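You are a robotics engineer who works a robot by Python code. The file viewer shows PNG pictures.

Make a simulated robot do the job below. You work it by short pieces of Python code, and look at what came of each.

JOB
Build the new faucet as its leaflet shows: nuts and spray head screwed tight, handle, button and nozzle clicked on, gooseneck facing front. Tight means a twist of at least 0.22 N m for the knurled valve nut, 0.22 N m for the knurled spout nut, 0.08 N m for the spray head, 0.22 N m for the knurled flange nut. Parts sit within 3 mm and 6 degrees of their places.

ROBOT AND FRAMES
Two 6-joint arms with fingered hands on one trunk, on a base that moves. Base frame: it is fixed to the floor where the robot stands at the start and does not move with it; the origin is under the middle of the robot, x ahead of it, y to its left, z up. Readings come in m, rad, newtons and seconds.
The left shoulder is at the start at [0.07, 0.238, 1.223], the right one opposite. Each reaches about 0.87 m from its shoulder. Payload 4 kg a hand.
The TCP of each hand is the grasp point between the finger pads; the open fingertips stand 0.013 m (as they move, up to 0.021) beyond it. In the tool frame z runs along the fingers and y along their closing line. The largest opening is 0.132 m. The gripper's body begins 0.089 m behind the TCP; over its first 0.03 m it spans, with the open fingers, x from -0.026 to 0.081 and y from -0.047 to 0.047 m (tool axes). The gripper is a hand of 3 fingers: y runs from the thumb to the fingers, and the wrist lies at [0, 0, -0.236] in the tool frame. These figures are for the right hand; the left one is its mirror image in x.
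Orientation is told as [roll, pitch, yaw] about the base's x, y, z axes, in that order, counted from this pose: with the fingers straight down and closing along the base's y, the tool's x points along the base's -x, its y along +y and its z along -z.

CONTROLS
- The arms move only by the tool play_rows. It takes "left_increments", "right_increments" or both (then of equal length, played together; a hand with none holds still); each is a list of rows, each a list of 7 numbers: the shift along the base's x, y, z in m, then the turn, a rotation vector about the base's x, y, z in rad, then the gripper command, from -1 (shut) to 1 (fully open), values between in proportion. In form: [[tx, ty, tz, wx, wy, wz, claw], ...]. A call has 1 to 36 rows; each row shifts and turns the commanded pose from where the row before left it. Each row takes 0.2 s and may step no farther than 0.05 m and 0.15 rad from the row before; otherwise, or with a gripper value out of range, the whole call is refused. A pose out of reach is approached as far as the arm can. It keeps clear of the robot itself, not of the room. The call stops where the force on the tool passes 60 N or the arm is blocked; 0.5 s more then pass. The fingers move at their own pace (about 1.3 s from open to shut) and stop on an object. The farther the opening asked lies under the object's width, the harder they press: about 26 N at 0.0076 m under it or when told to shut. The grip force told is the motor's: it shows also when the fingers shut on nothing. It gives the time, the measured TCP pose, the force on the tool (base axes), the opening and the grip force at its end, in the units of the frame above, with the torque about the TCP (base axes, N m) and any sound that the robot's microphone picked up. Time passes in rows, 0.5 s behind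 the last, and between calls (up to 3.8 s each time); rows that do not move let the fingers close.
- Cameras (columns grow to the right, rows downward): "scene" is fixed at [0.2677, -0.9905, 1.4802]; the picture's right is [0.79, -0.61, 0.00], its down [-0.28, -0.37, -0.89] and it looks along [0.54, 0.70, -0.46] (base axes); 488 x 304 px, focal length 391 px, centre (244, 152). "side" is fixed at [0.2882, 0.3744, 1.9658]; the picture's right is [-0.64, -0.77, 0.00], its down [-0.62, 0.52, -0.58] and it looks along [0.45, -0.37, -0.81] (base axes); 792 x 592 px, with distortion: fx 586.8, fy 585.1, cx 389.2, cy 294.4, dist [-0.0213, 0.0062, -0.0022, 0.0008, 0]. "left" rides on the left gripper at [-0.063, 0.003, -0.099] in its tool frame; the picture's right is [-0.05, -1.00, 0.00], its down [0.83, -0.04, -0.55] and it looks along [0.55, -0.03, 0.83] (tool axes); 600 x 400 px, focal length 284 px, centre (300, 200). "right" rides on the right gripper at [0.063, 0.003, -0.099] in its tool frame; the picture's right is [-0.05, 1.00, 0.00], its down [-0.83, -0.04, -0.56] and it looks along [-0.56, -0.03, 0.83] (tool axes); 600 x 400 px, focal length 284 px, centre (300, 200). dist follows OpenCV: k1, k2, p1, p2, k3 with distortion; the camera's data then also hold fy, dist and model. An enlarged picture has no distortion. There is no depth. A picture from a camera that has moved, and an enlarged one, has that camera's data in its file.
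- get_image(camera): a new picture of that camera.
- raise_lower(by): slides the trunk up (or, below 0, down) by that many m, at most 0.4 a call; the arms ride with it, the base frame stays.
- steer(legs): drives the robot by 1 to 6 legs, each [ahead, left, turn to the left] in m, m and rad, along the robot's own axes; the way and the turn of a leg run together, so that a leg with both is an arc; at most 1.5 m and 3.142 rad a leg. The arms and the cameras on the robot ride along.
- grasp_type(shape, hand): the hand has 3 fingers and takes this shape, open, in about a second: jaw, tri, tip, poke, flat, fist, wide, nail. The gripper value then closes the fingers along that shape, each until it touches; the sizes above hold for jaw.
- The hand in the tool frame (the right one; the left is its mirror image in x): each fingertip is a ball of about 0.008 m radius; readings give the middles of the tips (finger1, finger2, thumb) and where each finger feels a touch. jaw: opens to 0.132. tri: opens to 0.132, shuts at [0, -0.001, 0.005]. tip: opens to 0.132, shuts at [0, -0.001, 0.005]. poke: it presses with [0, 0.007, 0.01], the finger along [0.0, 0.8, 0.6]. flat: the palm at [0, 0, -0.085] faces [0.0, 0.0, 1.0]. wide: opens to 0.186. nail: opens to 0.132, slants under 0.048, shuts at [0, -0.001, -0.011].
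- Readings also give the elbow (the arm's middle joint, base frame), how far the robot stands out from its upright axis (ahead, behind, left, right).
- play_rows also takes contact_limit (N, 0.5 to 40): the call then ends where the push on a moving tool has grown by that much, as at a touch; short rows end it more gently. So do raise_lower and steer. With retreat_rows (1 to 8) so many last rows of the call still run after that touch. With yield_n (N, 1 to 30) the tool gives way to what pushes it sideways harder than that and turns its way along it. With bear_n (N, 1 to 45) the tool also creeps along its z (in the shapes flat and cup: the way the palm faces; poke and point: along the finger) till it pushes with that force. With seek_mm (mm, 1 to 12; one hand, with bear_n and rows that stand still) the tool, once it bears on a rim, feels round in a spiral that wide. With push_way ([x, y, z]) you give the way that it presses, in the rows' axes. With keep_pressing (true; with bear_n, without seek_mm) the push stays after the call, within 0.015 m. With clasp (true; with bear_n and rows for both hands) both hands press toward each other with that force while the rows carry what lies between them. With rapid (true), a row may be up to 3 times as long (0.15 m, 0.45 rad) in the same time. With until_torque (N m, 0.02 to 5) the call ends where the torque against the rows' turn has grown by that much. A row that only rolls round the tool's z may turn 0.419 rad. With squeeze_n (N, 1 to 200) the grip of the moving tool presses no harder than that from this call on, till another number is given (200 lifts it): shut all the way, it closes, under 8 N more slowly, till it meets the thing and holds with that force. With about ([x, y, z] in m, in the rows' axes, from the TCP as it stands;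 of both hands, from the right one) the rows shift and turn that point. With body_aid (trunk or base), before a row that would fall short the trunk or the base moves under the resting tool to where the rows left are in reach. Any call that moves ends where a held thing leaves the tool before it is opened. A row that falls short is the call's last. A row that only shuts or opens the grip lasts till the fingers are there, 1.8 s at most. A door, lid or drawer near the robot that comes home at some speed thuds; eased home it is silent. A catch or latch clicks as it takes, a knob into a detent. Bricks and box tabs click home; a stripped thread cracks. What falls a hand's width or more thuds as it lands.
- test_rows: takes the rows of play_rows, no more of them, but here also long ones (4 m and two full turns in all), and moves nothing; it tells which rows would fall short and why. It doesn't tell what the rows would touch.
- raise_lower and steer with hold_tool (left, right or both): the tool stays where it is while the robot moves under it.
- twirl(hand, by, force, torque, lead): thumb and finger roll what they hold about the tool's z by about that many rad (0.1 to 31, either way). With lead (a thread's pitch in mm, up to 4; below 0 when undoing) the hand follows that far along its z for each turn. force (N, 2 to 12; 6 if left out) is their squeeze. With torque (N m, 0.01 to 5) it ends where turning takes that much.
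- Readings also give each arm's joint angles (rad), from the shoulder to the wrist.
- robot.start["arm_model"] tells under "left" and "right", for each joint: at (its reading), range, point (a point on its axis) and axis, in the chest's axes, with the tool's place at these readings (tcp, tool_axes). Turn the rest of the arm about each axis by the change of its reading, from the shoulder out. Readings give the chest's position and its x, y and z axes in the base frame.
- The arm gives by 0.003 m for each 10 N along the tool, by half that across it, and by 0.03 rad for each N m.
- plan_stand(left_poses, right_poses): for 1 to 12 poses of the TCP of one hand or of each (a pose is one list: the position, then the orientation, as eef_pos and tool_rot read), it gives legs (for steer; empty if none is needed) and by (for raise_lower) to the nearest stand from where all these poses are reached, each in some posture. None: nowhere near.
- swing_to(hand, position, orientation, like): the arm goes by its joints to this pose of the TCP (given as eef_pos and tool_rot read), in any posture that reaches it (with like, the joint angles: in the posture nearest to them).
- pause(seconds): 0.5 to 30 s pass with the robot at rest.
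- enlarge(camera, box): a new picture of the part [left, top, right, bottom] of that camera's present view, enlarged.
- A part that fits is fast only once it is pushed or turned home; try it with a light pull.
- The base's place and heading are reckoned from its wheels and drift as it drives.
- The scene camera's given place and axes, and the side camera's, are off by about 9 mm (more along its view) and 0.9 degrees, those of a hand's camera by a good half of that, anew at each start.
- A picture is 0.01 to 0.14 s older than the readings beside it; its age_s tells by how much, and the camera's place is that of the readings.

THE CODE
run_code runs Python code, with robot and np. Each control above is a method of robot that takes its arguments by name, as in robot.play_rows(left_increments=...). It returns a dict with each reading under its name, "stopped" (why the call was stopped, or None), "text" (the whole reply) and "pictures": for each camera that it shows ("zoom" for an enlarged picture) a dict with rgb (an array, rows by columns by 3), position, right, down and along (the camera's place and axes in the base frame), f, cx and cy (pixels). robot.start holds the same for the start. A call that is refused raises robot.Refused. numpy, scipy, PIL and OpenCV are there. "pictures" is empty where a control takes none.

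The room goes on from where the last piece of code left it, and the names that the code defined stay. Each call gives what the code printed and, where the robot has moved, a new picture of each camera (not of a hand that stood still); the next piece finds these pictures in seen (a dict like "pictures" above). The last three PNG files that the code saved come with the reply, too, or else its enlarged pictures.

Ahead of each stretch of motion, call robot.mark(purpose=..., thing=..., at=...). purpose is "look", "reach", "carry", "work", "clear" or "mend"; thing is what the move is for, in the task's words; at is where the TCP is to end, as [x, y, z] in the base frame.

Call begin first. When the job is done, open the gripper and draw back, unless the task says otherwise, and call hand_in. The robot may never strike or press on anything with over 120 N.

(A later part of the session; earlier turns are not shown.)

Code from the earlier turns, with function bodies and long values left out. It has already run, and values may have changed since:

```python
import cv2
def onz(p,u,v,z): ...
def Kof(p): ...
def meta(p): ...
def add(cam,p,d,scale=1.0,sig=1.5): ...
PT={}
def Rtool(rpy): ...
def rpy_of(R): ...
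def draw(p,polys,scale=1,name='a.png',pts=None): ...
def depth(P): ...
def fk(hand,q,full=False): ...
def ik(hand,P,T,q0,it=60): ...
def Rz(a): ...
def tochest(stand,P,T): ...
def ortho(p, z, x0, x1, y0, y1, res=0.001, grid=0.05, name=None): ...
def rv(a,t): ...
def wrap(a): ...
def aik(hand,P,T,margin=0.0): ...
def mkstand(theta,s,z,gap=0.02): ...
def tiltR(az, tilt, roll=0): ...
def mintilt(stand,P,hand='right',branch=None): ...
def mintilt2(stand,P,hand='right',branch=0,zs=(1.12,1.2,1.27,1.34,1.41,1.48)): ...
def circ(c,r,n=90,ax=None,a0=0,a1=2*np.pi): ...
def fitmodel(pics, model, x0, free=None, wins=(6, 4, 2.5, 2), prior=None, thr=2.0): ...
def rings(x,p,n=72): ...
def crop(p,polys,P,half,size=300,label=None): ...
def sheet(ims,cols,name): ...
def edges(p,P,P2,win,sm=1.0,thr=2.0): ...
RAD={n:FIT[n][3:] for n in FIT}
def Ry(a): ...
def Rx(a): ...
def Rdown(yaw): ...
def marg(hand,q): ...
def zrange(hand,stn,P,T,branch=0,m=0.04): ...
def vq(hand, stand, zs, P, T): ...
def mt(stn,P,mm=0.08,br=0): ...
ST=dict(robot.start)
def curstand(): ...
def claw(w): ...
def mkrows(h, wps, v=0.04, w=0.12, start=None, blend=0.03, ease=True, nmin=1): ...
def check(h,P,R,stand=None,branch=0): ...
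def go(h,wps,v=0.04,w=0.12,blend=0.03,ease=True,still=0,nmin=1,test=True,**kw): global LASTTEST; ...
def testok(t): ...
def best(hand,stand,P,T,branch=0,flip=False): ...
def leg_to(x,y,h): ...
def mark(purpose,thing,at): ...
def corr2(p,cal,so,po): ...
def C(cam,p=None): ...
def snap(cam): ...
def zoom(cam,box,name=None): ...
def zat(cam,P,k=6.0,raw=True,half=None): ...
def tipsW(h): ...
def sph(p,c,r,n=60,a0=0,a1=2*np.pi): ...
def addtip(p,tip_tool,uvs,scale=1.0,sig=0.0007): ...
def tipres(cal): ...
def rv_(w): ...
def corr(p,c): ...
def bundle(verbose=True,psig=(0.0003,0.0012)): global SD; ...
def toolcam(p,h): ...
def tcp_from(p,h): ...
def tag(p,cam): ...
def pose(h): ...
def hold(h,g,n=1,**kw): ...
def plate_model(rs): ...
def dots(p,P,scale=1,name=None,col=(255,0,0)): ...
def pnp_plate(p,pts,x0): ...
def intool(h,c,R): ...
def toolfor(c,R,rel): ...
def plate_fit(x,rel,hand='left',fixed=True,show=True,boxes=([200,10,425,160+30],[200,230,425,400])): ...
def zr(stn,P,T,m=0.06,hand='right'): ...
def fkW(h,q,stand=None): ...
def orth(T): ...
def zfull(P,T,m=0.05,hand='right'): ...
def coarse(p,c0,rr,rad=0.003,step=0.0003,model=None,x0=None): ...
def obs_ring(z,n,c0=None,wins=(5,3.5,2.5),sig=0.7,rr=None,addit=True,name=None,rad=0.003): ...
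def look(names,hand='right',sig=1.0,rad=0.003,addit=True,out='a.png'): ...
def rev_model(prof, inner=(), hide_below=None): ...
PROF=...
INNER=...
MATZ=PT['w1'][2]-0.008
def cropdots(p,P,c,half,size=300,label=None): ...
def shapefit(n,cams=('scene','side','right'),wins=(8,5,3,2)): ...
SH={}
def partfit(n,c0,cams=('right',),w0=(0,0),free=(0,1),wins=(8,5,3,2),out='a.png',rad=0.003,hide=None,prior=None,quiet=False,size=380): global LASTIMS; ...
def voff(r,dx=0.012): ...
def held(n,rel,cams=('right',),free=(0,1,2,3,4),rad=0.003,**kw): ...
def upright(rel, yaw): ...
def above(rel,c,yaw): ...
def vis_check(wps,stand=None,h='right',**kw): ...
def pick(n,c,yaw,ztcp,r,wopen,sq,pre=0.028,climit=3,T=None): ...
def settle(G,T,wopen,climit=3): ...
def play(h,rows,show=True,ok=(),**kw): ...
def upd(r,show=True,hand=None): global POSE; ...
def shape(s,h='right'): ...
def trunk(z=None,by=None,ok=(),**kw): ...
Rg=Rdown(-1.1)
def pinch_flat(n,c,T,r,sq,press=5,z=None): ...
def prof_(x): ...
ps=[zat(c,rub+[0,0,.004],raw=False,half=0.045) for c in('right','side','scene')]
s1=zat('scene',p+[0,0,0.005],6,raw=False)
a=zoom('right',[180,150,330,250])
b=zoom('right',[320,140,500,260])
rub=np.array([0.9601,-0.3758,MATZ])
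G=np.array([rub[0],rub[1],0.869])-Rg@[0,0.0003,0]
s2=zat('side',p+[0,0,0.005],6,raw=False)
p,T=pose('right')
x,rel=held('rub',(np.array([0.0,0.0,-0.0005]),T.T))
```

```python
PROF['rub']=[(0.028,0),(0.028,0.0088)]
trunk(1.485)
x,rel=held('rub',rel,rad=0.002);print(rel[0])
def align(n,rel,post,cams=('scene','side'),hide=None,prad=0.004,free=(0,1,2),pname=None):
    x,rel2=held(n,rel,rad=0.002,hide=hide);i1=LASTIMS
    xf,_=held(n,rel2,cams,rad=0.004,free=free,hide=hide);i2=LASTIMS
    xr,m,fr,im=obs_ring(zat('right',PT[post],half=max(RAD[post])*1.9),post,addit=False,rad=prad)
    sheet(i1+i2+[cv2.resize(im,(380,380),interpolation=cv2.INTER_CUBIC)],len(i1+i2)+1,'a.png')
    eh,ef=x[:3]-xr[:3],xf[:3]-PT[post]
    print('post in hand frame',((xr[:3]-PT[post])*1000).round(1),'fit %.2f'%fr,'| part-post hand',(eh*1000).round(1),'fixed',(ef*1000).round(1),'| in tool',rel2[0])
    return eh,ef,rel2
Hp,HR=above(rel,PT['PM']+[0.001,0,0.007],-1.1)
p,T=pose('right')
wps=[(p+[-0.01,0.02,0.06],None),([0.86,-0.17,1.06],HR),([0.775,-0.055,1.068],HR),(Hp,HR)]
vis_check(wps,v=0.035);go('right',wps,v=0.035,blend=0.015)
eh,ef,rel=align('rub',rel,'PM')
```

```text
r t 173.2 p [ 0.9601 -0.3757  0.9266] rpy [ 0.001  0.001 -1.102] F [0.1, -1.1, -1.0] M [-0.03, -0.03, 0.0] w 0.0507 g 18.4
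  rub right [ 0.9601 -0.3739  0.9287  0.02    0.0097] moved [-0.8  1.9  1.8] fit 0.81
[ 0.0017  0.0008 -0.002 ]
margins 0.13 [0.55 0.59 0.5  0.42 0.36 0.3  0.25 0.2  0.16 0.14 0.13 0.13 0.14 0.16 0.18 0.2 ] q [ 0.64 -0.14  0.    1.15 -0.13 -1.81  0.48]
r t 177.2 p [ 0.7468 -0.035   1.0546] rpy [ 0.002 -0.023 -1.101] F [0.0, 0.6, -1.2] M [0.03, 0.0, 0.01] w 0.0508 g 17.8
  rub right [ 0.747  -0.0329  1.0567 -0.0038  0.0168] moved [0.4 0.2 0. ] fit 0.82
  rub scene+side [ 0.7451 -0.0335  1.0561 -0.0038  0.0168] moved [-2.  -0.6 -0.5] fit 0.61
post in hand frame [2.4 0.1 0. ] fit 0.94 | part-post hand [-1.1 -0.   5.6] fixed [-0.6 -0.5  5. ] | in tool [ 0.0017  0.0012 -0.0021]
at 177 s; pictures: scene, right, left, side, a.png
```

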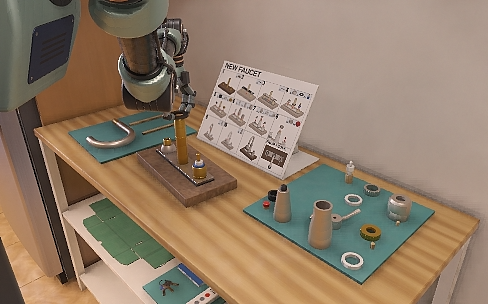

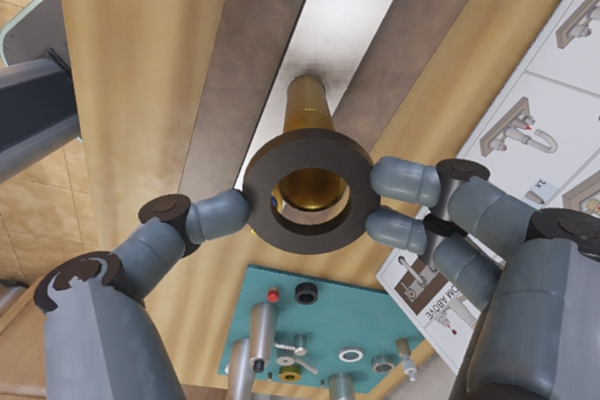

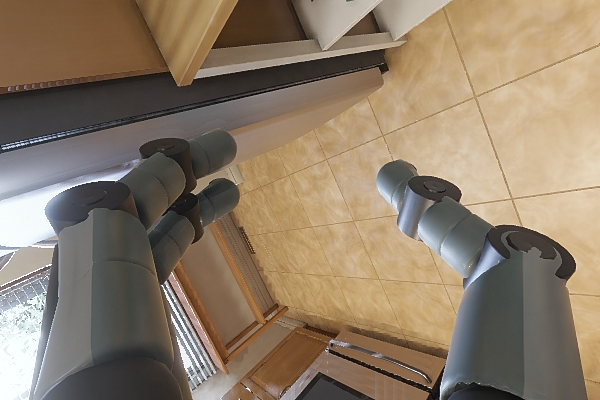

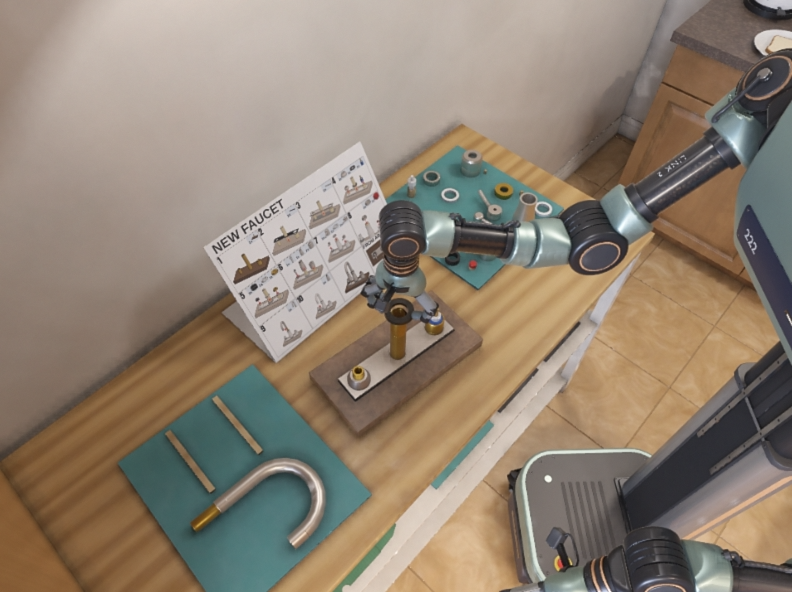

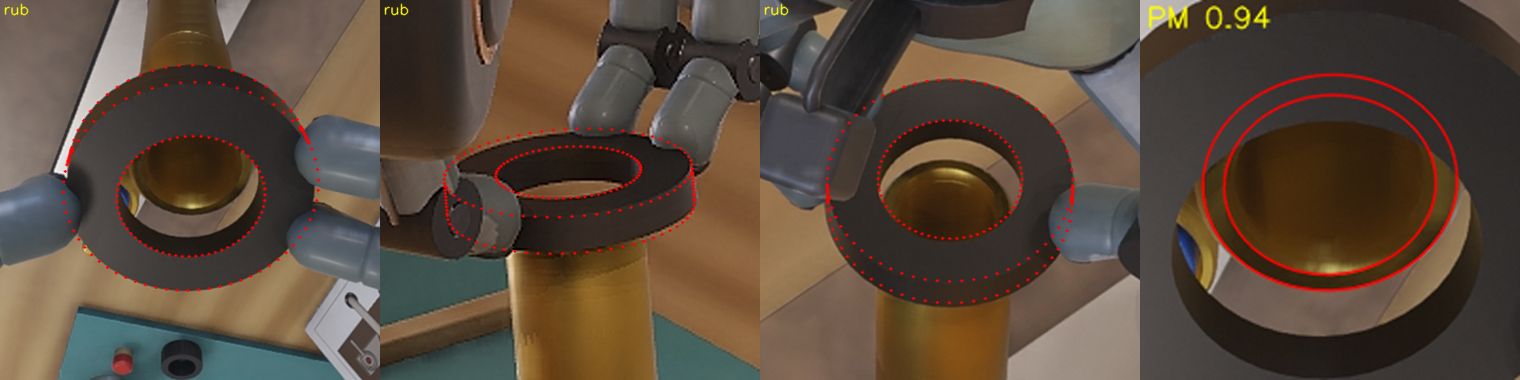

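```python
p,T=pose('right');a=p+[0.0007,0.0002,-0.003]
r=go('right',[(a,T),([a[0],a[1],0.9695],T)],v=0.005,blend=0.001,contact_limit=6,ok=('left the tool',))
s2=zat('side',pose('right')[0],6,raw=False);s1=zat('scene',pose('right')[0],6,raw=False)
sheet([crop(s,[],pose('right')[0],0.08,500) for s in (s1,s2)],2,'a.png')
```

```text
r t 181.4 p [ 0.7472 -0.0339  0.9719] rpy [ 0.003 -0.022 -1.101] F [-1.5, 2.5, -0.5] M [-0.01, 0.01, -0.01] w 0.0508 g 17.8
at 181 s; pictures: scene, right, side, a.png
```

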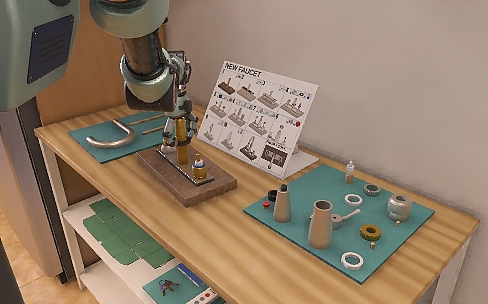

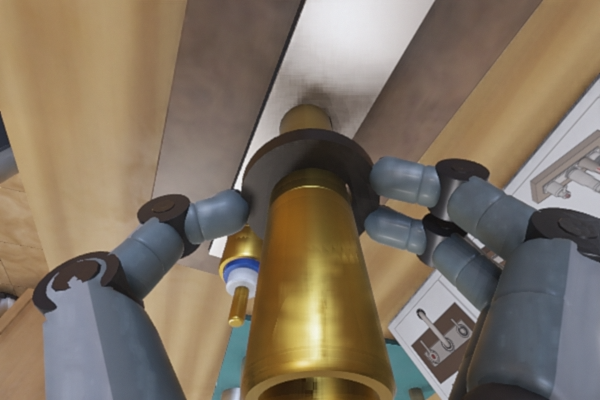

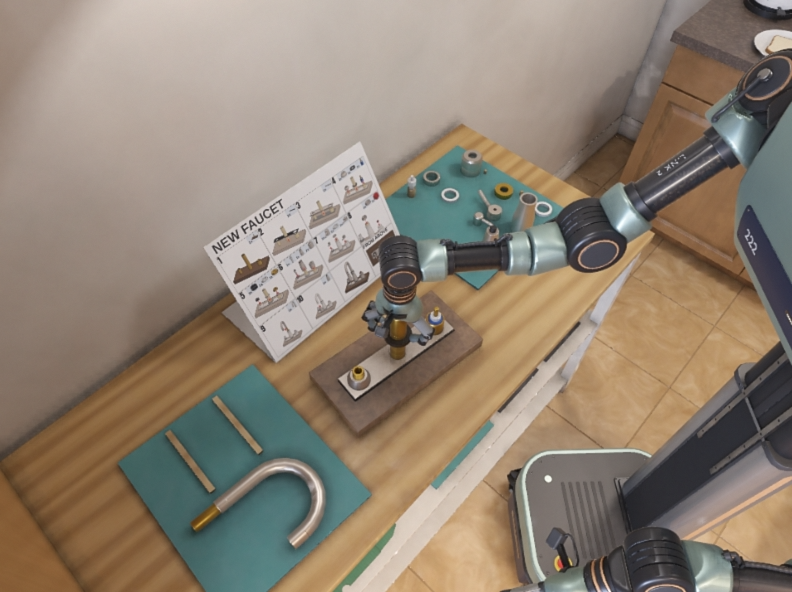

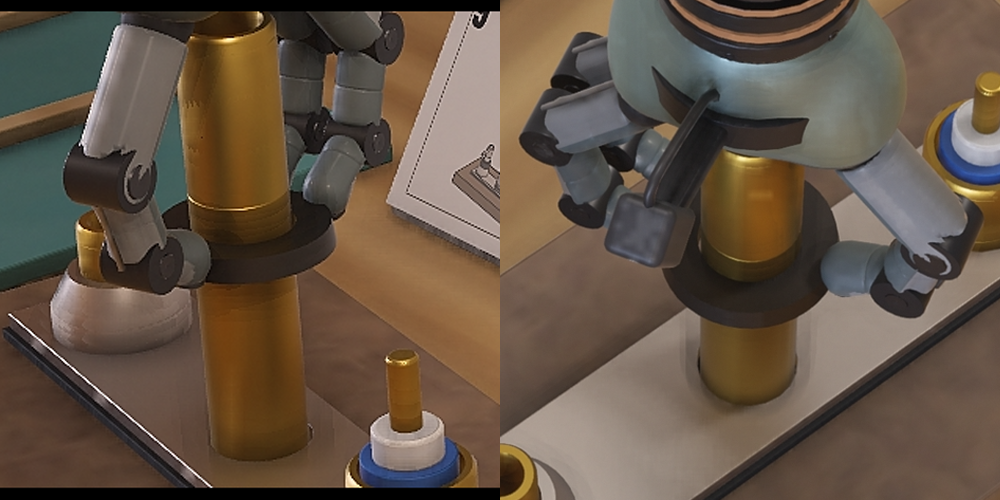

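```python
import inspect
print(pose('right'))
print({k:(np.round(v[0],4) if hasattr(v[0],'__len__') else v) for k,v in SH.items()})
print(PROF); print(INNER)
```

```text
(array([ 0.7472, -0.0339,  0.9719]), array([[-0.4524,  0.8917,  0.0129],
       [ 0.8916,  0.4526, -0.0179],
       [-0.0218,  0.0034, -0.9998]]))
{'cart': array([ 1.0333, -0.3982,  0.8693,  0.    ,  0.    ,  0.0048,  0.011 ,  0.0149,  0.034 ,  0.0432,  0.0671]), 'pump': array([ 1.1058, -0.3825,  0.8693,  0.    ,  0.    ,  0.004 ,  0.0065,  0.0111,  0.002 ,  0.0405,  0.0538,  0.0668]), 'flange': array([ 1.0552, -0.3317,  0.8693,  0.    ,  0.    ,  0.017 ,  0.0241,  0.0081,  0.0221]), 'dome': array([ 1.0744, -0.5689,  0.8693,  0.    ,  0.    ,  0.0229,  0.0274,  0.0479,  0.0538]), 'vnut': array([ 0.9558, -0.5748,  0.8693,  0.    ,  0.    ,  0.0235,  0.015 ]), 'snut': array([ 1.112 , -0.4598,  0.8693,  0.    ,  0.    ,  0.022 ,  0.0161]), 'body': array([ 0.8405, -0.5186,  0.8693,  0.    ,  0.    ,  0.021 ,  0.0267,  0.0397,  0.0753,  0.1054]), 'fnut': array([ 0.8749, -0.3144,  0.8693,  0.    ,  0.    ,  0.018 ,  0.0162]), 'noz': array([ 0.9243, -0.4486,  0.8693,  0.    ,  0.    ,  0.0092,  0.012 ,  0.0254,  0.0285]), 'handle': array([ 0.9145, -0.497 ,  0.8693,  0.    ,  0.    ,  0.0169,  0.018 ,  0.0182,  0.0241]), 'btn': array([ 0.8279, -0.3362,  0.8693,  0.    ,  0.    ,  0.0089,  0.0088,  0.0073,  0.0154,  0.0154]), 'spray': array([ 0.8341, -0.3942,  0.8693,  0.    ,  0.    ,  0.0078,  0.0146,  0.0234,  0.0068,  0.0853,  0.0962]), 'rub': array([ 0.958 , -0.3753,  0.8693,  0.    ,  0.    ,  0.0281,  0.0081]), 'w2': array([ 0.8483, -0.6093,  0.8693,  0.    ,  0.    ,  0.023 ,  0.008 ])}
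{'cart': [(0.014913685663028328, 0.0), (0.014913685663028328, 0.033981532710341614), (0.011042350023299792, 0.033981532710341614), (0.011042350023299792, 0.04321744925041607), (0.004842710346318813, 0.04321744925041607), (0.004842710346318813, 0.067052646891042)], 'pump': [(0.006497565278398409, 0.0019999998807406823), (0.006497565278398409, 0.04048789642174987), (0.011060330553220992, 0.04048789642174987), (0.011060330553220992, 0.05375208860517697), (0.0039792147429449755, 0.05375208860517697), (0.0039792147429449755, 0.06680733623198541)], 'flange': [(0.024052542603016903, 0.0), (0.024052542603016903, 0.008092707897582733), (0.01699740931571776, 0.022111318819517937)], 'dome': [(0.02743643603282228, 0.0), (0.02743643603282228, 0.0479120477643839), (0.02294215342009658, 0.05383502808096689)], 'body': [(0.026744222622261456, 0.0), (0.026744222622261456, 0.03971058850728337), (0.020954200153205135, 0.07530785136715153), (0.020954200153205135, 0.10535991276443467)], 'fnut': [(0.017986368769585863, 0.0), (0.017986368769585863, 0.01620807387381893)], 'vnut': [(0.023477735045853508, 0.0), (0.023477735045853508, 0.015037222026610701)], 'snut': [(0.021987555283623676, 0.0), (0.021987555283623676, 0.016065700529967628)], 'noz': [(0.012045871385601179, 0.0), (0.012045871385601179, 0.025394445426731905), (0.009183196186065494, 0.02850613513459851)], 'handle': [(0.01796093225572462, 0.0), (0.01796093225572462, 0.018219210600406214), (0.016934201762895472, 0.018219210600406214), (0.016934201762895472, 0.024114845681037667)], 'btn': [(0.00884356089213858, 0.007304036401199584), (0.00884356089213858, 0.015366328643333213), (0.008908967265982887, 0.015363072675049442)], 'spray': [(0.023441205975038727, 0.0), (0.023441205975038727, 0.006793247272875711), (0.014555776635267793, 0.08532342621077395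), (0.00782817754679896, 0.08532342621077395), (0.00782817754679896, 0.09617592521514357)], 'w1': [(0.0229, 0), (0.0229, 0.008)], 'w2': [(0.022994015447151513, 0.0), (0.022994015447151513, 0.008033314964210603)], 'rub': [(0.028, 0), (0.028, 0.0088)]}
{'flange': [(0.0124, None)], 'dome': [(0.0118, None)], 'body': [(0.0165, None)], 'fnut': [(0.0123, None)], 'vnut': [(0.0114, None)], 'snut': [(0.0162, None)], 'handle': [(0.0041, None)], 'w1': [(0.0163, None)], 'w2': [(0.0163, None)], 'rub': [(0.0164, None)]}
at 181 s; pictures: none, as the robot has not moved
```

```python
p,T=pose('right')
mark('clear','rubber washer',[p[0],p[1],1.08])
r=hold('right',claw(0.062),1)
zs=[zat(c,PT['PM']*[1,1,0]+[0,0,0.93],k=5) for c in ('scene','side')]
sheet([cv2.resize(z['rgb'],(600,400)) for z in zs],2,'a.png')
print(r['text'][-300:])
```

```text
r t 182.9 p [ 0.7466 -0.0342  0.9715] rpy [ 0.002 -0.022 -1.099] F [0.5, 0.5, 0.1] M [0.0, 0.0, 0.0] w 0.0616 g 0.1
 about the tool's z of: [2.443, -3.491]
trunk travel left (down, up): [-0.932, 0.008]
robot x, y, heading: [0.2384, -0.3891, 0.897]
stands out: [0.674, 0.27, 0.403, 0.297]
chest position: [0.2351, -0.388, 1.4842]
chest axes: [[0.621, 0.7838, -0.002], [-0.7838, 0.621, -0.0005], [0.0009, 0.0019, 1.0]]
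at 183 s; pictures: scene, right, side, a.png
```

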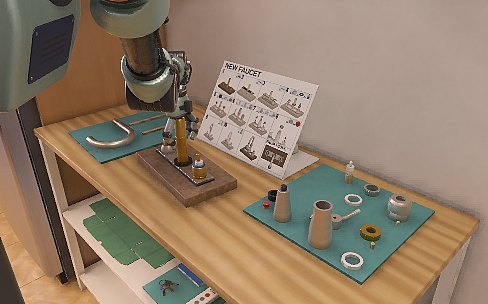

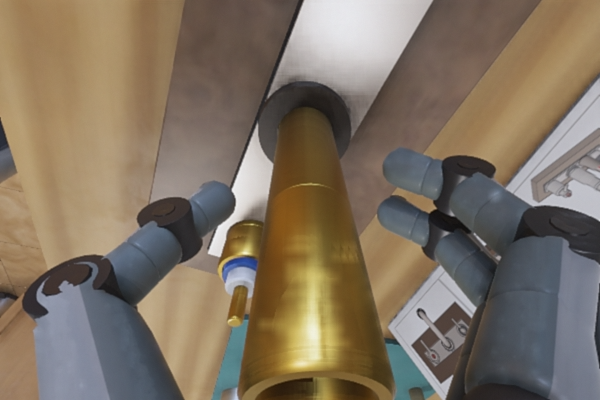

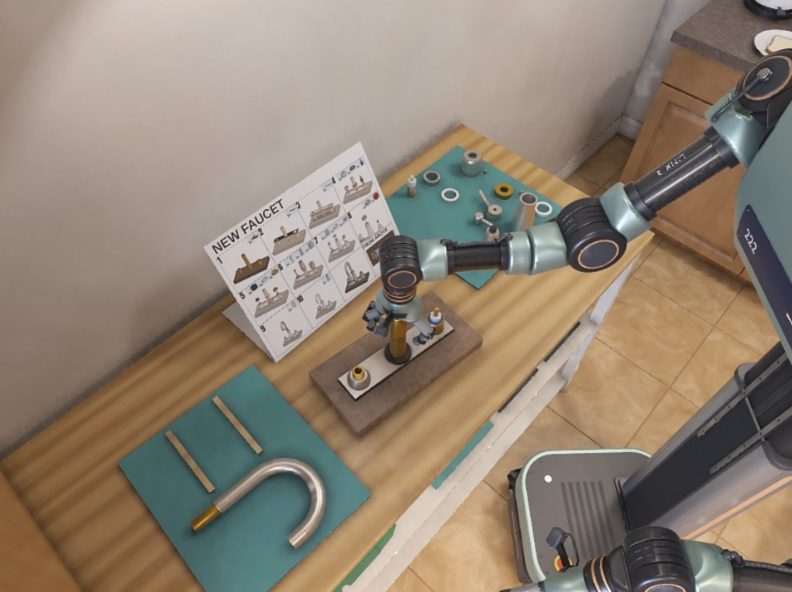

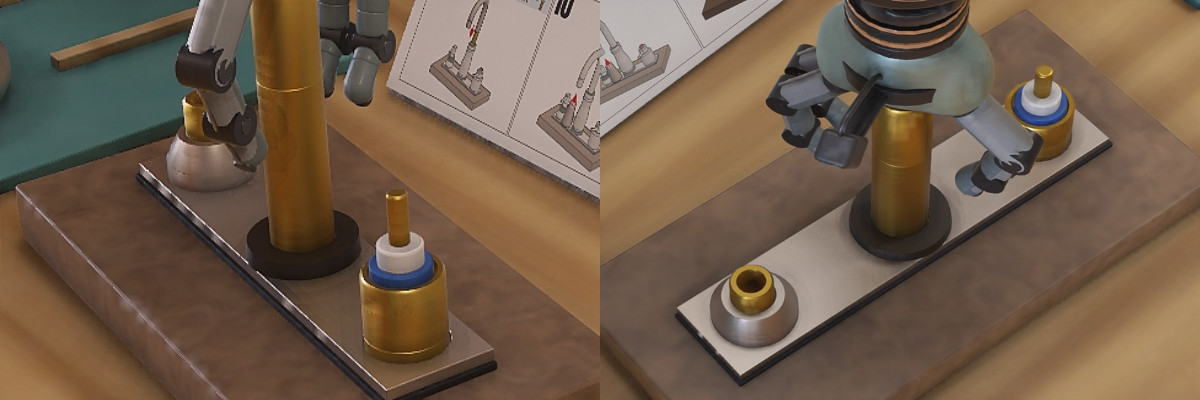

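```python
pic=seen['right'];p,T=pose('right')
def intoolray(u,v,x):
    d=pic['along']+pic['right']*(u-pic['cx'])/pic['f']+pic['down']*(v-pic['cy'])/pic['f']
    o=(pic['position']-p)@T;d=d@T;return o+d*(x-o[0])/d[0]
print(ST['right_fingertips'])
for n,(u,v,x) in dict(ttip=(213,203,0),tj1=(165,212,.009),tj2=(68,285,.010),ftip=(400,165,.012),fj1=(465,166,.021),fj2=(560,222,.022)).items(): print(n,intoolray(u,v,x))
print({k:np.round(v,4) for k,v in PT.items()})
zs=[zat('side',[1.0,-0.48,0.88],k=3.6),zat('scene',[1.0,-0.48,0.88],k=2.4)]
sheet([cv2.resize(z['rgb'],(800,int(800*z['rgb'].shape[0]/z['rgb'].shape[1])))[:498] for z in zs],2,'a.png')
```

```text
[[0.0117, 0.0395, -0.0023], [-0.0118, 0.0397, -0.0012], [0.0003, -0.039, -0.0034]]
ttip [ 0.     -0.0354 -0.0038]
tj1 [ 0.009  -0.0452 -0.0216]
tj2 [ 0.01   -0.0566 -0.0526]
ftip [ 0.012   0.039  -0.0012]
fj1 [ 0.021   0.0516 -0.0211]
fj2 [ 0.022   0.0577 -0.0505]
{'B_fl': array([0.8309, 0.135 , 0.8927]), 'B_fr': array([ 0.8278, -0.203 ,  0.8927]), 'B_nl': array([0.6632, 0.1358, 0.8927]), 'B_nr': array([ 0.6598, -0.2011,  0.8927]), 'L0': array([1.0587, 0.1876, 1.1252]), 'L1': array([ 1.1109, -0.2293,  1.1252]), 'L2': array([ 0.9638, -0.2479,  0.8642]), 'L3': array([0.9108, 0.1686, 0.8642]), 'PL': array([0.7467, 0.0691, 0.944 ]), 'PM': array([ 0.7457, -0.033 ,  1.0511]), 'PR': array([ 0.7446, -0.135 ,  0.9389]), 'body': array([ 0.8405, -0.5187,  0.9747]), 'btn': array([ 0.8282, -0.3366,  0.8852]), 'cart': array([ 1.0336, -0.3985,  0.936 ]), 'dome': array([ 1.0749, -0.5693,  0.9233]), 'flange': array([ 1.0554, -0.3318,  0.8914]), 'fnut': array([ 0.8749, -0.3145,  0.8856]), 'gL': array([0.7795, 0.4641, 0.8813]), 'gM': array([0.7858, 0.3623, 0.8813]), 'gR': array([0.7924, 0.2604, 0.8813]), 'g_fl': array([0.8063, 0.4982, 0.8813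]), 'g_fr': array([0.8238, 0.2297, 0.8812]), 'g_nl': array([0.7476, 0.4939, 0.8813]), 'g_nr': array([0.7651, 0.2261, 0.8812]), 'handle': array([ 0.9145, -0.4971,  0.8934]), 'lever': array([ 0.987 , -0.5139,  0.8947]), 'mL_fl': array([0.9163, 0.5294, 0.8665]), 'mL_fr': array([0.9378, 0.2116, 0.8665]), 'mL_nr': array([0.5584, 0.1874, 0.8665]), 'mR_fl': array([ 1.1334, -0.2593,  0.8665]), 'mR_fr': array([ 1.1753, -0.6162,  0.8665]), 'mR_nl': array([ 0.7772, -0.3017,  0.8665]), 'mR_nr': array([ 0.8213, -0.6608,  0.8665]), 'noz': array([ 0.925 , -0.4489,  0.8969]), 'pL': array([0.8728, 0.4711, 0.8833]), 'pM': array([0.8793, 0.3692, 0.8833]), 'pR': array([0.8858, 0.2674, 0.8833]), 'p_fl': array([0.8986, 0.503 , 0.8833]), 'p_fr': array([0.9155, 0.2373, 0.8833]), 'p_nl': array([0.842 , 0.4993, 0.8833]), 'p_nr': array([0.8582, 0.2344, 0.8833]), 'peg1': array([ 1.0412, -0.592 ,  0.8802]), 'peg2': array([ 0.9223, -0.6068,  0.8825]), 'pump': array([ 1.1055, -0.3827,  0.9368]), 'rub': array([ 0.9581, -0.3754,  0.8773]), 'snut': array([ 1.1125, -0.4601,  0.8852]), 'spray': array([ 0.8343, -0.3943,  0.9655]), 'vnut': array([ 0.9561, -0.5752,  0.8843]), 'w1': array([ 1.0368, -0.4576,  0.8773]), 'w2': array([ 0.8484, -0.6094,  0.8774]), 'tipA': array([0.7195, 0.282 , 1.0155]), 'tipB': array([0.8677, 0.2788, 1.015 ])}
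at 183 s; pictures: a.png
```

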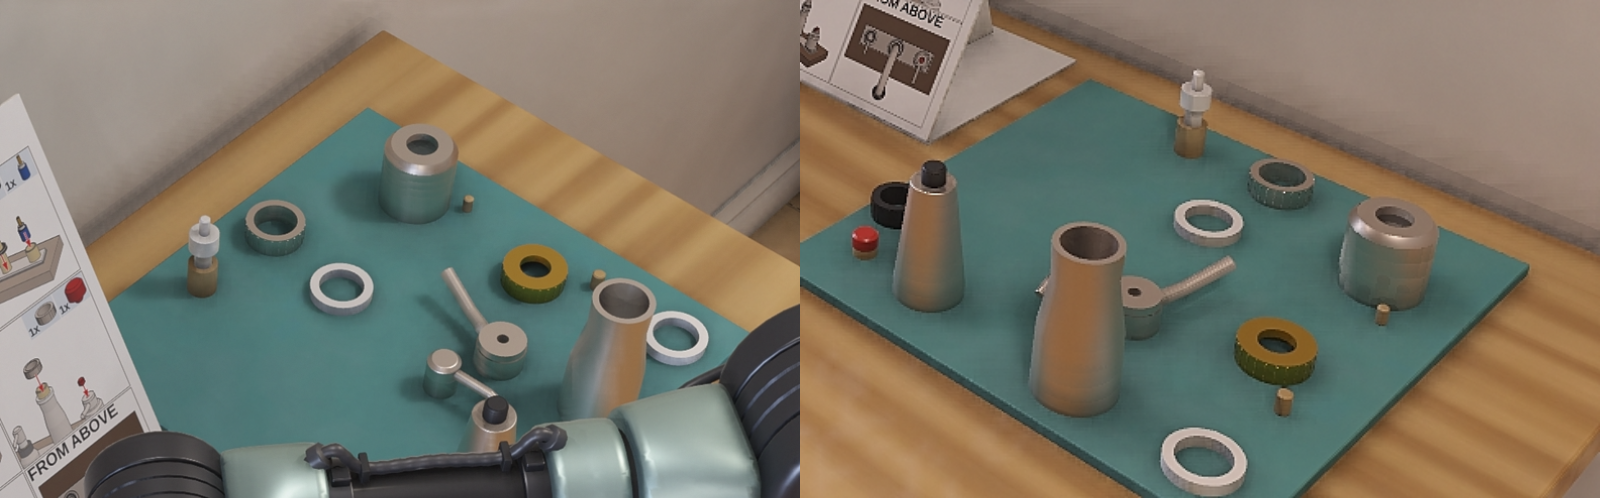

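```python
PLACED={'cart','flange','rub'}
SH['w1']=(np.array([1.0368,-0.4576,MATZ,0,0,0.0229,0.008]),)
def handsph(w,shape_='nail',h='right'):
    S=[];a=w/2+0.008
    if shape_=='nail': ch=[(a,-0.011 if w<0.048 else -0.006,.008),(max(a+0.017,0.04),-0.027,.011),(max(a+0.025,0.052),-0.055,.013),(0.035,-0.095,.014)]
    else: ch=[(a,0.005,.008),(a+0.005,-0.018,.011),(max(a+0.015,0.04),-0.048,.013),(0.035,-0.095,.014)]
    for x,sg in((.012,1),(-.012,1),(0,-1)):
        for (y0,z0,r0),(y1,z1,r1) in zip(ch[:-1],ch[1:]):
            for t in np.linspace(0,1,5): S.append([x,sg*(y0+(y1-y0)*t),z0+(z1-z0)*t,r0+(r1-r0)*t])
    sx=1 if h=='right' else -1
    S+=[[sx*.063,0,-.105,.02],[sx*.04,0,-.11,.016],[0,0,-.125,.04],[0,.02,-.115,.03],[0,-.02,-.115,.03]]
    return np.array(S)
def clear(P,T,w,skip=(),shape_='nail',show=True):
    S=handsph(w,shape_);Q=np.array(P)+S[:,:3]@T.T;out={}
    ob={n:(SH[n][0][:3],np.array(PROF[n])) for n in SH if n not in PLACED}
    ob['peg1']=(np.array([*PT['peg1'][:2],MATZ]),np.array([[.004,0],[.004,.013]]));ob['peg2']=(np.array([*PT['peg2'][:2],MATZ]),np.array([[.004,0],[.004,.013]]))
    if 'handle' not in PLACED:
        for i,t in enumerate(np.linspace(.3,1,5)): ob['lever%d'%i]=(np.array([*(PT['handle']*(1-t)+PT['lever']*t)[:2],MATZ]),np.array([[.005,0],[.005,.018+.013*t]]))
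    if 'noz' not in PLACED:
        for i,t in enumerate((.02,.035,.05)): ob['spout%d'%i]=(SH['noz'][0][:3]+t*np.array([-.8,-.6,0]),np.array([[.005,0],[.005,.024]]))
    for n,(c,pr) in ob.items():
        if n in skip: continue
        rho=np.hypot(*(Q[:,:2]-c[:2]).T);z=Q[:,2]-c[2];zz=np.linspace(0,pr[-1,1],30);rr=np.interp(zz,pr[:,1]+1e-7*np.arange(len(pr)),pr[:,0])
        d=np.hypot(np.maximum(rho[:,None]-rr[None],0),z[:,None]-zz[None]).min(1)-S[:,3];out[n]=d.min()
    o=sorted(out.items(),key=lambda a:a[1])[:3]
    if show: print([(a,round(b*1000)) for a,b in o])
    return o[0][1]
c=SH['w1'][0][:3]
for yaw in(-2.4,-2.2,-2.0,-0.3): print(yaw,zfull([c[0],c[1],0.868],Rdown(yaw)),zfull([c[0],c[1],1.02],Rdown(yaw)),end=' ');clear([c[0],c[1],0.868],Rdown(yaw),0.05,('w1',))
p,T=pose('right')
wps=[([p[0],p[1],1.088],Rdown(-1.1),claw(0.058)),([0.85,-0.2,1.08],Rdown(-1.55),claw(0.052)),([c[0],c[1],1.02],Rdown(-2.25),claw(0.051))]
rows=vis_check(wps,v=0.04,blend=0.012)
print(np.cumsum(np.array(rows)[:,:3],0)[:6]+p)
```

```text
-2.4 1.11-1.38 1.26-1.49 [('snut', 11), ('dome', 21), ('pump', 31)]
-2.2 1.11-1.38 1.26-1.49 [('snut', 3), ('dome', 28), ('pump', 32)]
-2.0 1.11-1.38 1.26-1.49 [('snut', -2), ('pump', 36), ('dome', 37)]
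-0.3 1.11-1.38 1.26-1.49 [('lever4', 18), ('pump', 23), ('lever3', 31)]
margins 0.04 [0.28 0.27 0.27 0.17 0.1  0.06 0.04 0.04 0.04 0.07 0.12 0.18 0.24 0.3  0.36 0.42 0.47 0.47 0.39] q [ 0.5   0.84  0.    0.74  0.72 -1.46  0.99]
[[ 0.7466 -0.0342  0.9925]
 [ 0.7466 -0.0342  1.0307]
 [ 0.7466 -0.0342  1.0689]
 [ 0.7567 -0.0503  1.0872]
 [ 0.7769 -0.0827  1.0857]
 [ 0.7971 -0.1151  1.0841]]
at 183 s; pictures: none, as the robot has not moved
```

```python
T=Rdown(-2.5);G=np.array([c[0],c[1],0.868])-T@[0,voff(.023),0];clear(G,T,0.051,('w1',))
mark('reach','white washer',G)
wps=[([p[0],p[1],1.08],Rdown(-1.1),claw(0.058)),([0.85,-0.2,1.07],Rdown(-1.65),claw(0.052)),([G[0],G[1],1.02],T,claw(0.051))]
go('right',wps,v=0.04,blend=0.012)
trunk(1.365)
x=partfit('w1',c,('right',),rad=0.004);i1=LASTIMS
x2=partfit('w1',c,('scene','side'),rad=0.004);sheet(i1+LASTIMS,3,'a.png')
print(tipsW('right'))
```

```text
[('snut', 15), ('dome', 19), ('pump', 33)]
r t 187.7 p [ 1.0369 -0.456   1.0203] rpy [-0.003 -0.005 -2.499] F [-0.4, -0.6, 1.0] M [0.0, -0.03, -0.02] w 0.0512 g 0.1
r t 189.7 p [ 1.0368 -0.4569  0.9013] rpy [-0.003 -0.004 -2.5  ] F [-0.4, -0.1, -0.3] M [-0.01, 0.0, 0.03] w 0.0512 g 0.0
  w1 right [ 1.0351 -0.4578  0.8693  0.      0.    ] moved [-1.7 -0.2  0. ] fit 0.59
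  w1 scene+side [ 1.0367 -0.4575  0.8693  0.      0.    ] moved [-0.1  0.1  0. ] fit 0.92
[[ 1.067  -0.4767  0.9093]
 [ 1.0478 -0.492   0.9101]
 [ 1.0164 -0.4287  0.9107]]
at 190 s; pictures: scene, right, left, side, a.png
```

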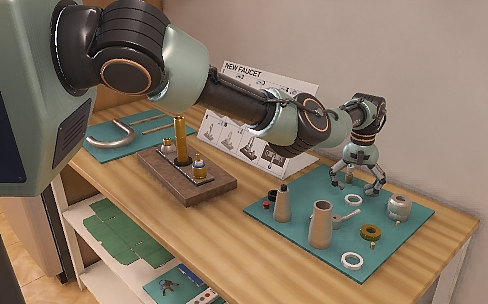

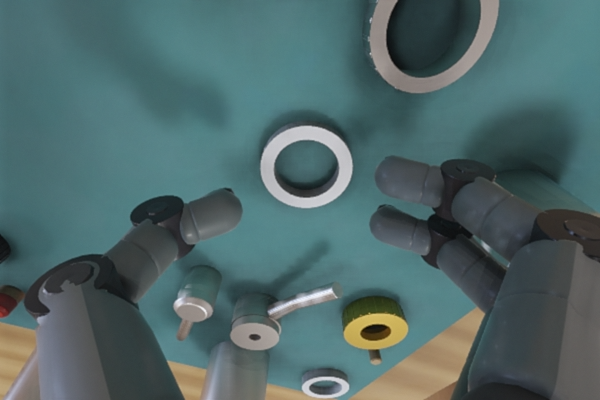

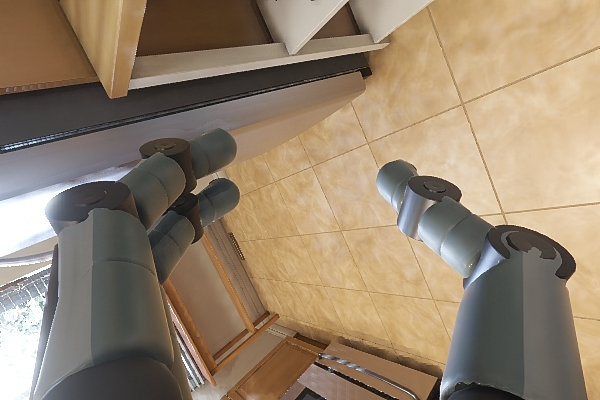

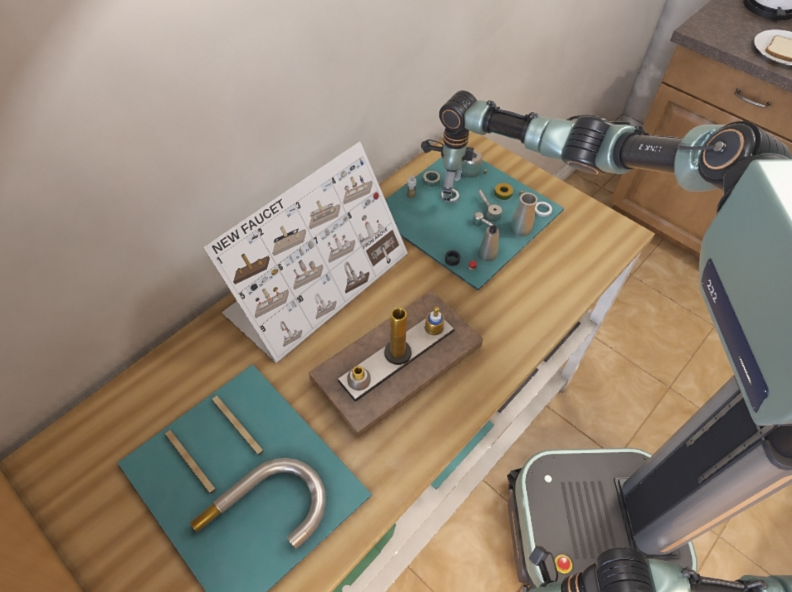

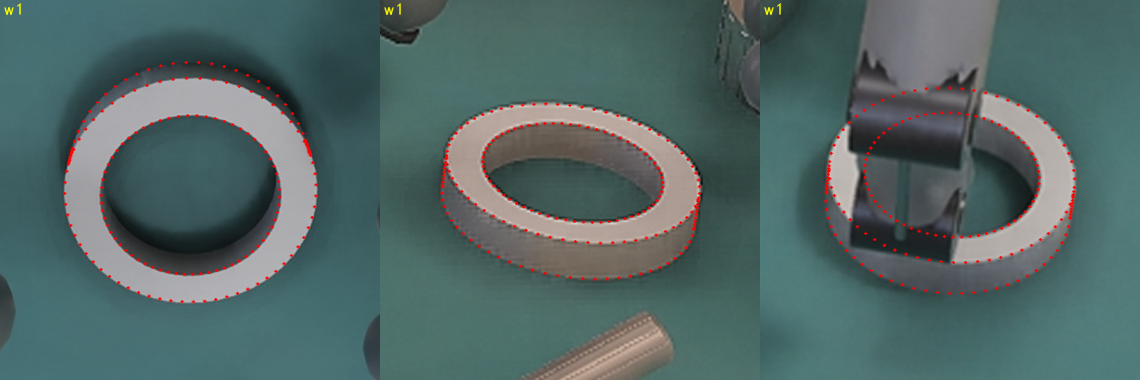

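```python
def nailpick(n,c,T,r,sq,press=7,z=0.864,nshut=4,lift=0.02):
    G=np.array([c[0],c[1],z])-T@[0,voff(r),0];p,_=pose('right')
    if p[2]-G[2]>0.024: go('right',[([G[0],G[1],p[2]-0.008],T),(G+[0,0,0.014],T)],v=0.012,blend=0.002)
    r_=go('right',[(G,T)],v=0.005,contact_limit=4)
    hold('right',-1,nshut,bear_n=press,squeeze_n=sq);print(ST['right_fingertips'],ST['right_touch'])
    rel=intool('right',c,np.eye(3));p,_=pose('right')
    return rel,p
c=x[:3].copy()
rel,p=nailpick('w1',c,T,0.023,14)
mark('carry','white washer',[PT['PM'][0],PT['PM'][1],0.972])
go('right',[(p+[0,0,0.025],T)],v=0.008)
x,rel=held('w1',rel);print(rel[0],ST['right_fingertips'],ST['right_touch'])
```

```text
r t 190.8 p [ 1.0351 -0.4567  0.8774] rpy [ 0.     0.002 -2.5  ] F [-0.3, -0.1, -0.3] M [-0.03, 0.02, 0.01] w 0.0512 g 0.0
r t 192.3 p [ 1.0344 -0.4564  0.8698] rpy [ 0.002  0.004 -2.497] F [-0.4, 0.5, -0.6] M [0.02, 0.02, 0.0] w 0.0513 g 0.1
   STOP: stopped in row 5 (right hand): the force on the tool changed by as much as was asked 
r t 194.6 p [ 1.0344 -0.4563  0.867 ] rpy [ 0.002  0.004 -2.498] F [-1.3, -0.3, 5.8] M [0.03, -0.02, -0.01] w 0.0372 g 14.2
[[0.0123, 0.0266, -0.0109], [-0.0115, 0.0254, -0.011], [0.0004, -0.0274, -0.0107]] [[0.0084, 0.0212, -0.0056], [-0.0091, 0.0203, -0.0084], [-0.0008, -0.0223, -0.0068]]
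r t 196.0 p [ 1.0349 -0.4566  0.8879] rpy [ 0.006 -0.006 -2.5  ] F [-0.1, 0.1, -0.4] M [0.02, -0.05, 0.01] w 0.0358 g 14.5
  w1 right [ 1.0353 -0.457   0.8886 -0.0494 -0.0294] moved [-0.4  1.1 -1.5] fit 0.93
[ 0.0001  0.0006 -0.0007] [[0.0123, 0.0266, -0.0109], [-0.0115, 0.0254, -0.011], [-0.0003, -0.0285, -0.0111]] [[0.0077, 0.0205, -0.0045], [-0.0093, 0.0213, -0.0056], [-0.002, -0.0216, -0.004]]
at 196 s; pictures: scene, right, side, a.png
```

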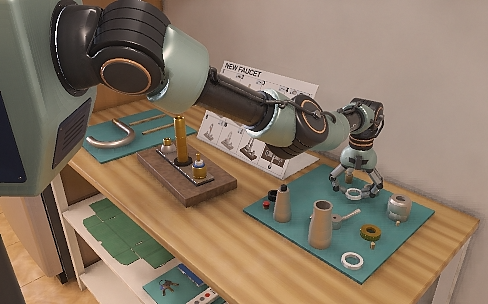

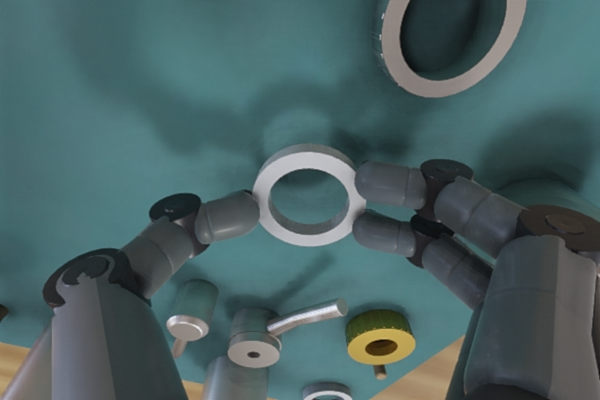

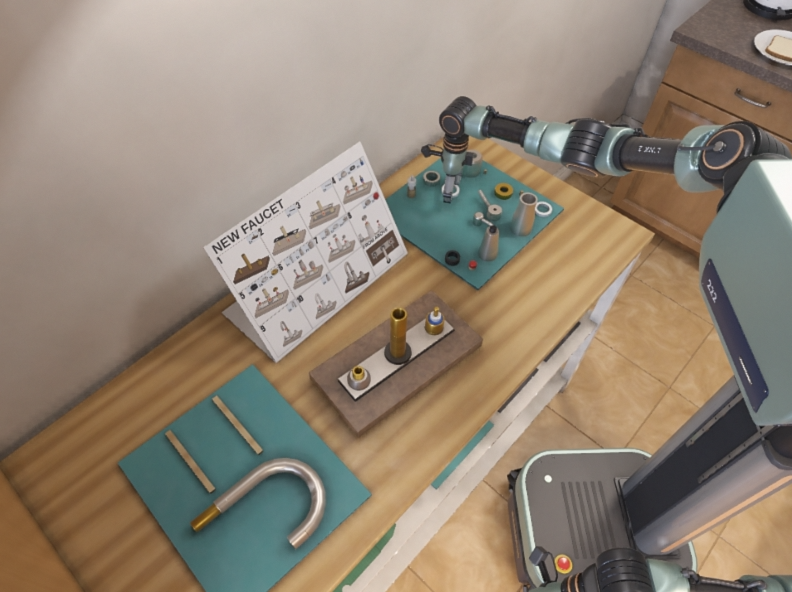

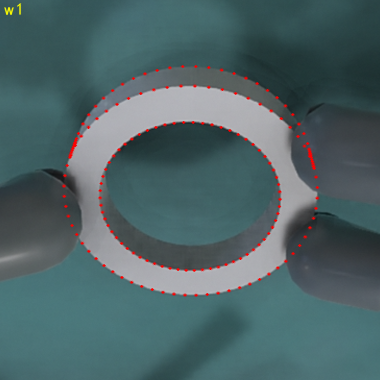

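```python
trunk(1.485)
x,rel=held('w1',rel,quiet=True);print(x,rel[0])
p,_=pose('right')
tgt=PT['PM']+[0.002,0,0.008]
P1,T1=above(rel,tgt,-1.25)
Pm,Tm=above(rel,[0.80,-0.115,1.073],-1.5)
wps=[(Pm,Tm),(P1+[0.004,-0.006,0.006],T1),(P1,T1)]
vis_check(wps,v=0.035,blend=0.01)
go('right',wps,v=0.035,blend=0.01)
eh,ef,rel=align('w1',rel,'PM')
```

```text
r t 198.0 p [ 1.0359 -0.4581  1.0083] rpy [ 0.005 -0.005 -2.499] F [0.6, -0.1, -0.2] M [0.01, -0.01, -0.01] w 0.0358 g 14.4
[ 1.0363 -0.4587  1.009  -0.0452 -0.0272] [-0.      0.0007 -0.0007]
margins 0.07 [0.33 0.44 0.49 0.44 0.39 0.34 0.29 0.24 0.2  0.16 0.12 0.1  0.08 0.07 0.09 0.13 0.16 0.19] q [ 0.68 -0.12  0.    1.1  -0.06 -1.82  0.64]
r t 202.5 p [ 0.7453 -0.0327  1.0598] rpy [-0.053  0.006 -1.251] F [-0.2, -0.9, 0.6] M [0.0, 0.01, 0.03] w 0.0358 g 14.6
  w1 right [ 0.7459 -0.0322  1.0604  0.0232  0.0184] moved [-0.   0.3 -0.1] fit 0.94
  w1 scene+side [ 0.7459 -0.0314  1.0596  0.0232  0.0184] moved [ 0.   0.8 -0.8] fit 0.82
post in hand frame [ 0.4 -1.3  0. ] fit 0.74 | part-post hand [-0.1  2.1  9.3] fixed [0.2 1.6 8.5] | in tool [ 0.0003  0.0007 -0.0006]
at 203 s; pictures: scene, right, left, side, a.png
```

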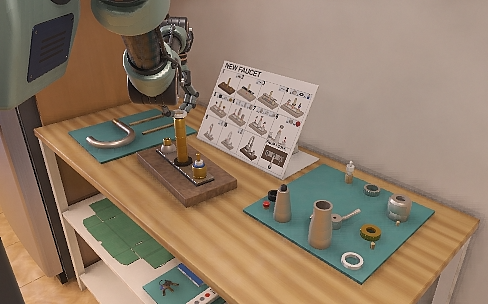

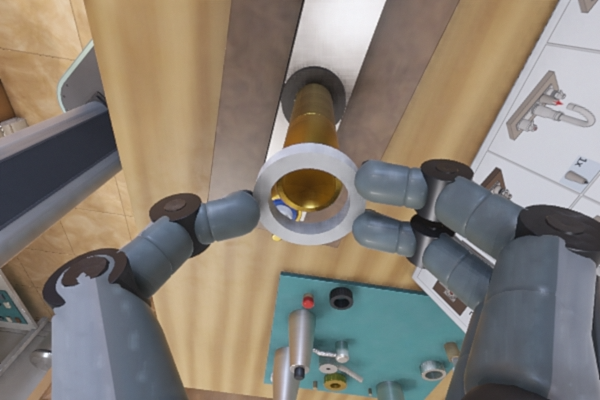

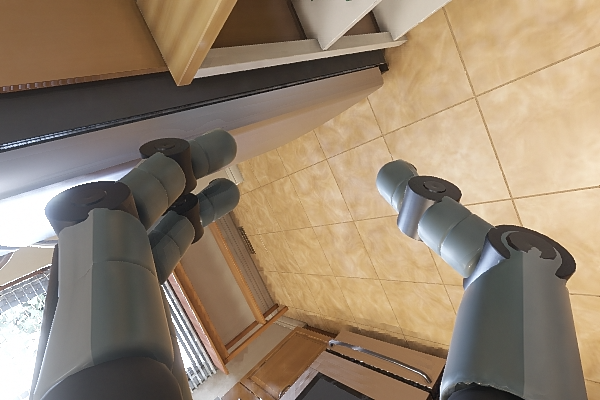

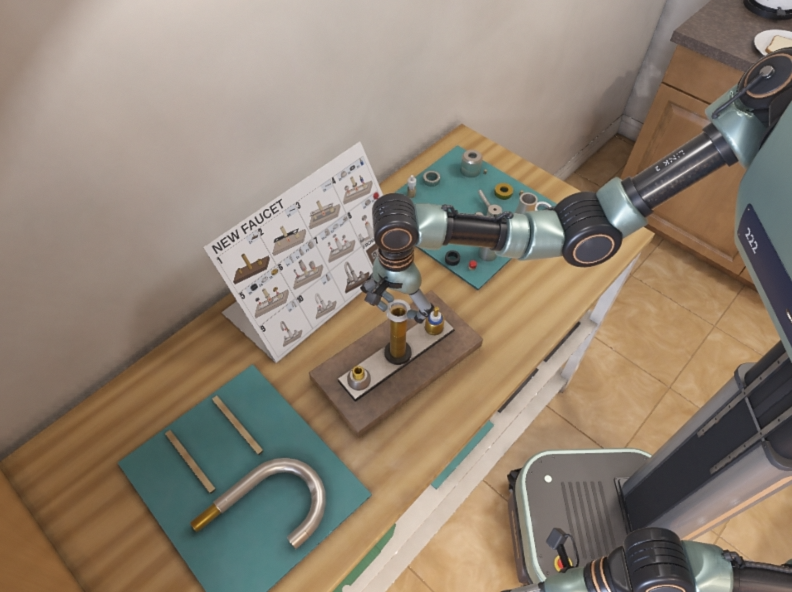

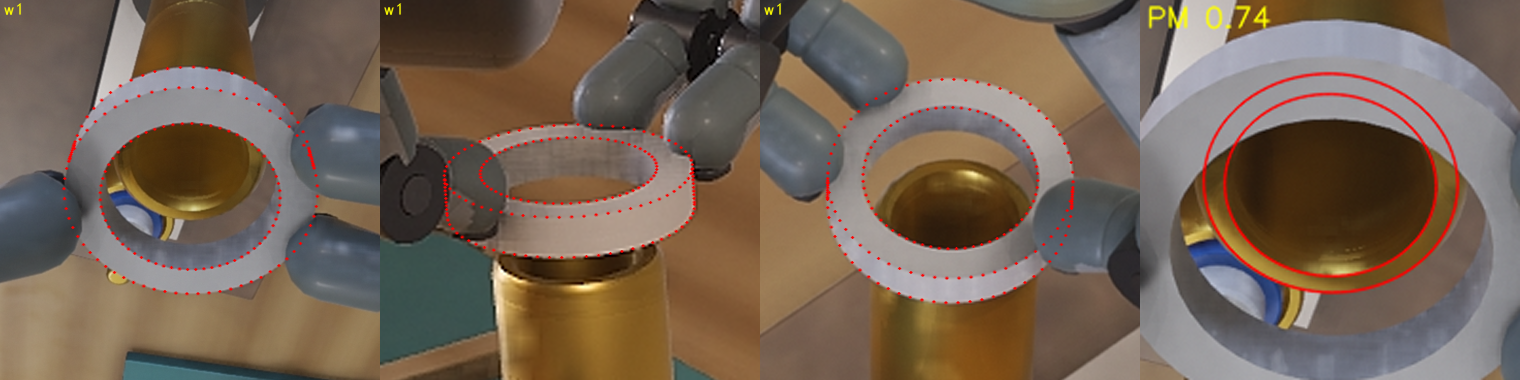

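```python
p,T=pose('right');e=(eh+ef)/2
P2,T2=above(rel,p+T@rel[0]-[e[0],e[1],0.003],-1.25)
go('right',[(P2,T2)],v=0.005,nmin=2)
eh,ef,rel=align('w1',rel,'PM')
```

```text
r t 203.2 p [ 0.7463 -0.0346  1.0559] rpy [-0.04  -0.02  -1.251] F [0.5, -0.2, 0.4] M [0.04, -0.03, 0.02] w 0.0358 g 14.7
  w1 right [ 0.7469 -0.0342  1.0564  0.0011 -0.0045] moved [ 0.  -0.  -0.1] fit 0.93
  w1 scene+side [ 0.7467 -0.0332  1.0566  0.0011 -0.0045] moved [-0.2  1.   0.2] fit 0.85
post in hand frame [ 0.5 -0.8  0. ] fit 0.80 | part-post hand [ 0.8 -0.4  5.3] fixed [ 1.  -0.2  5.5] | in tool [ 0.0002  0.0008 -0.0005]
at 203 s; pictures: scene, side, a.png
```

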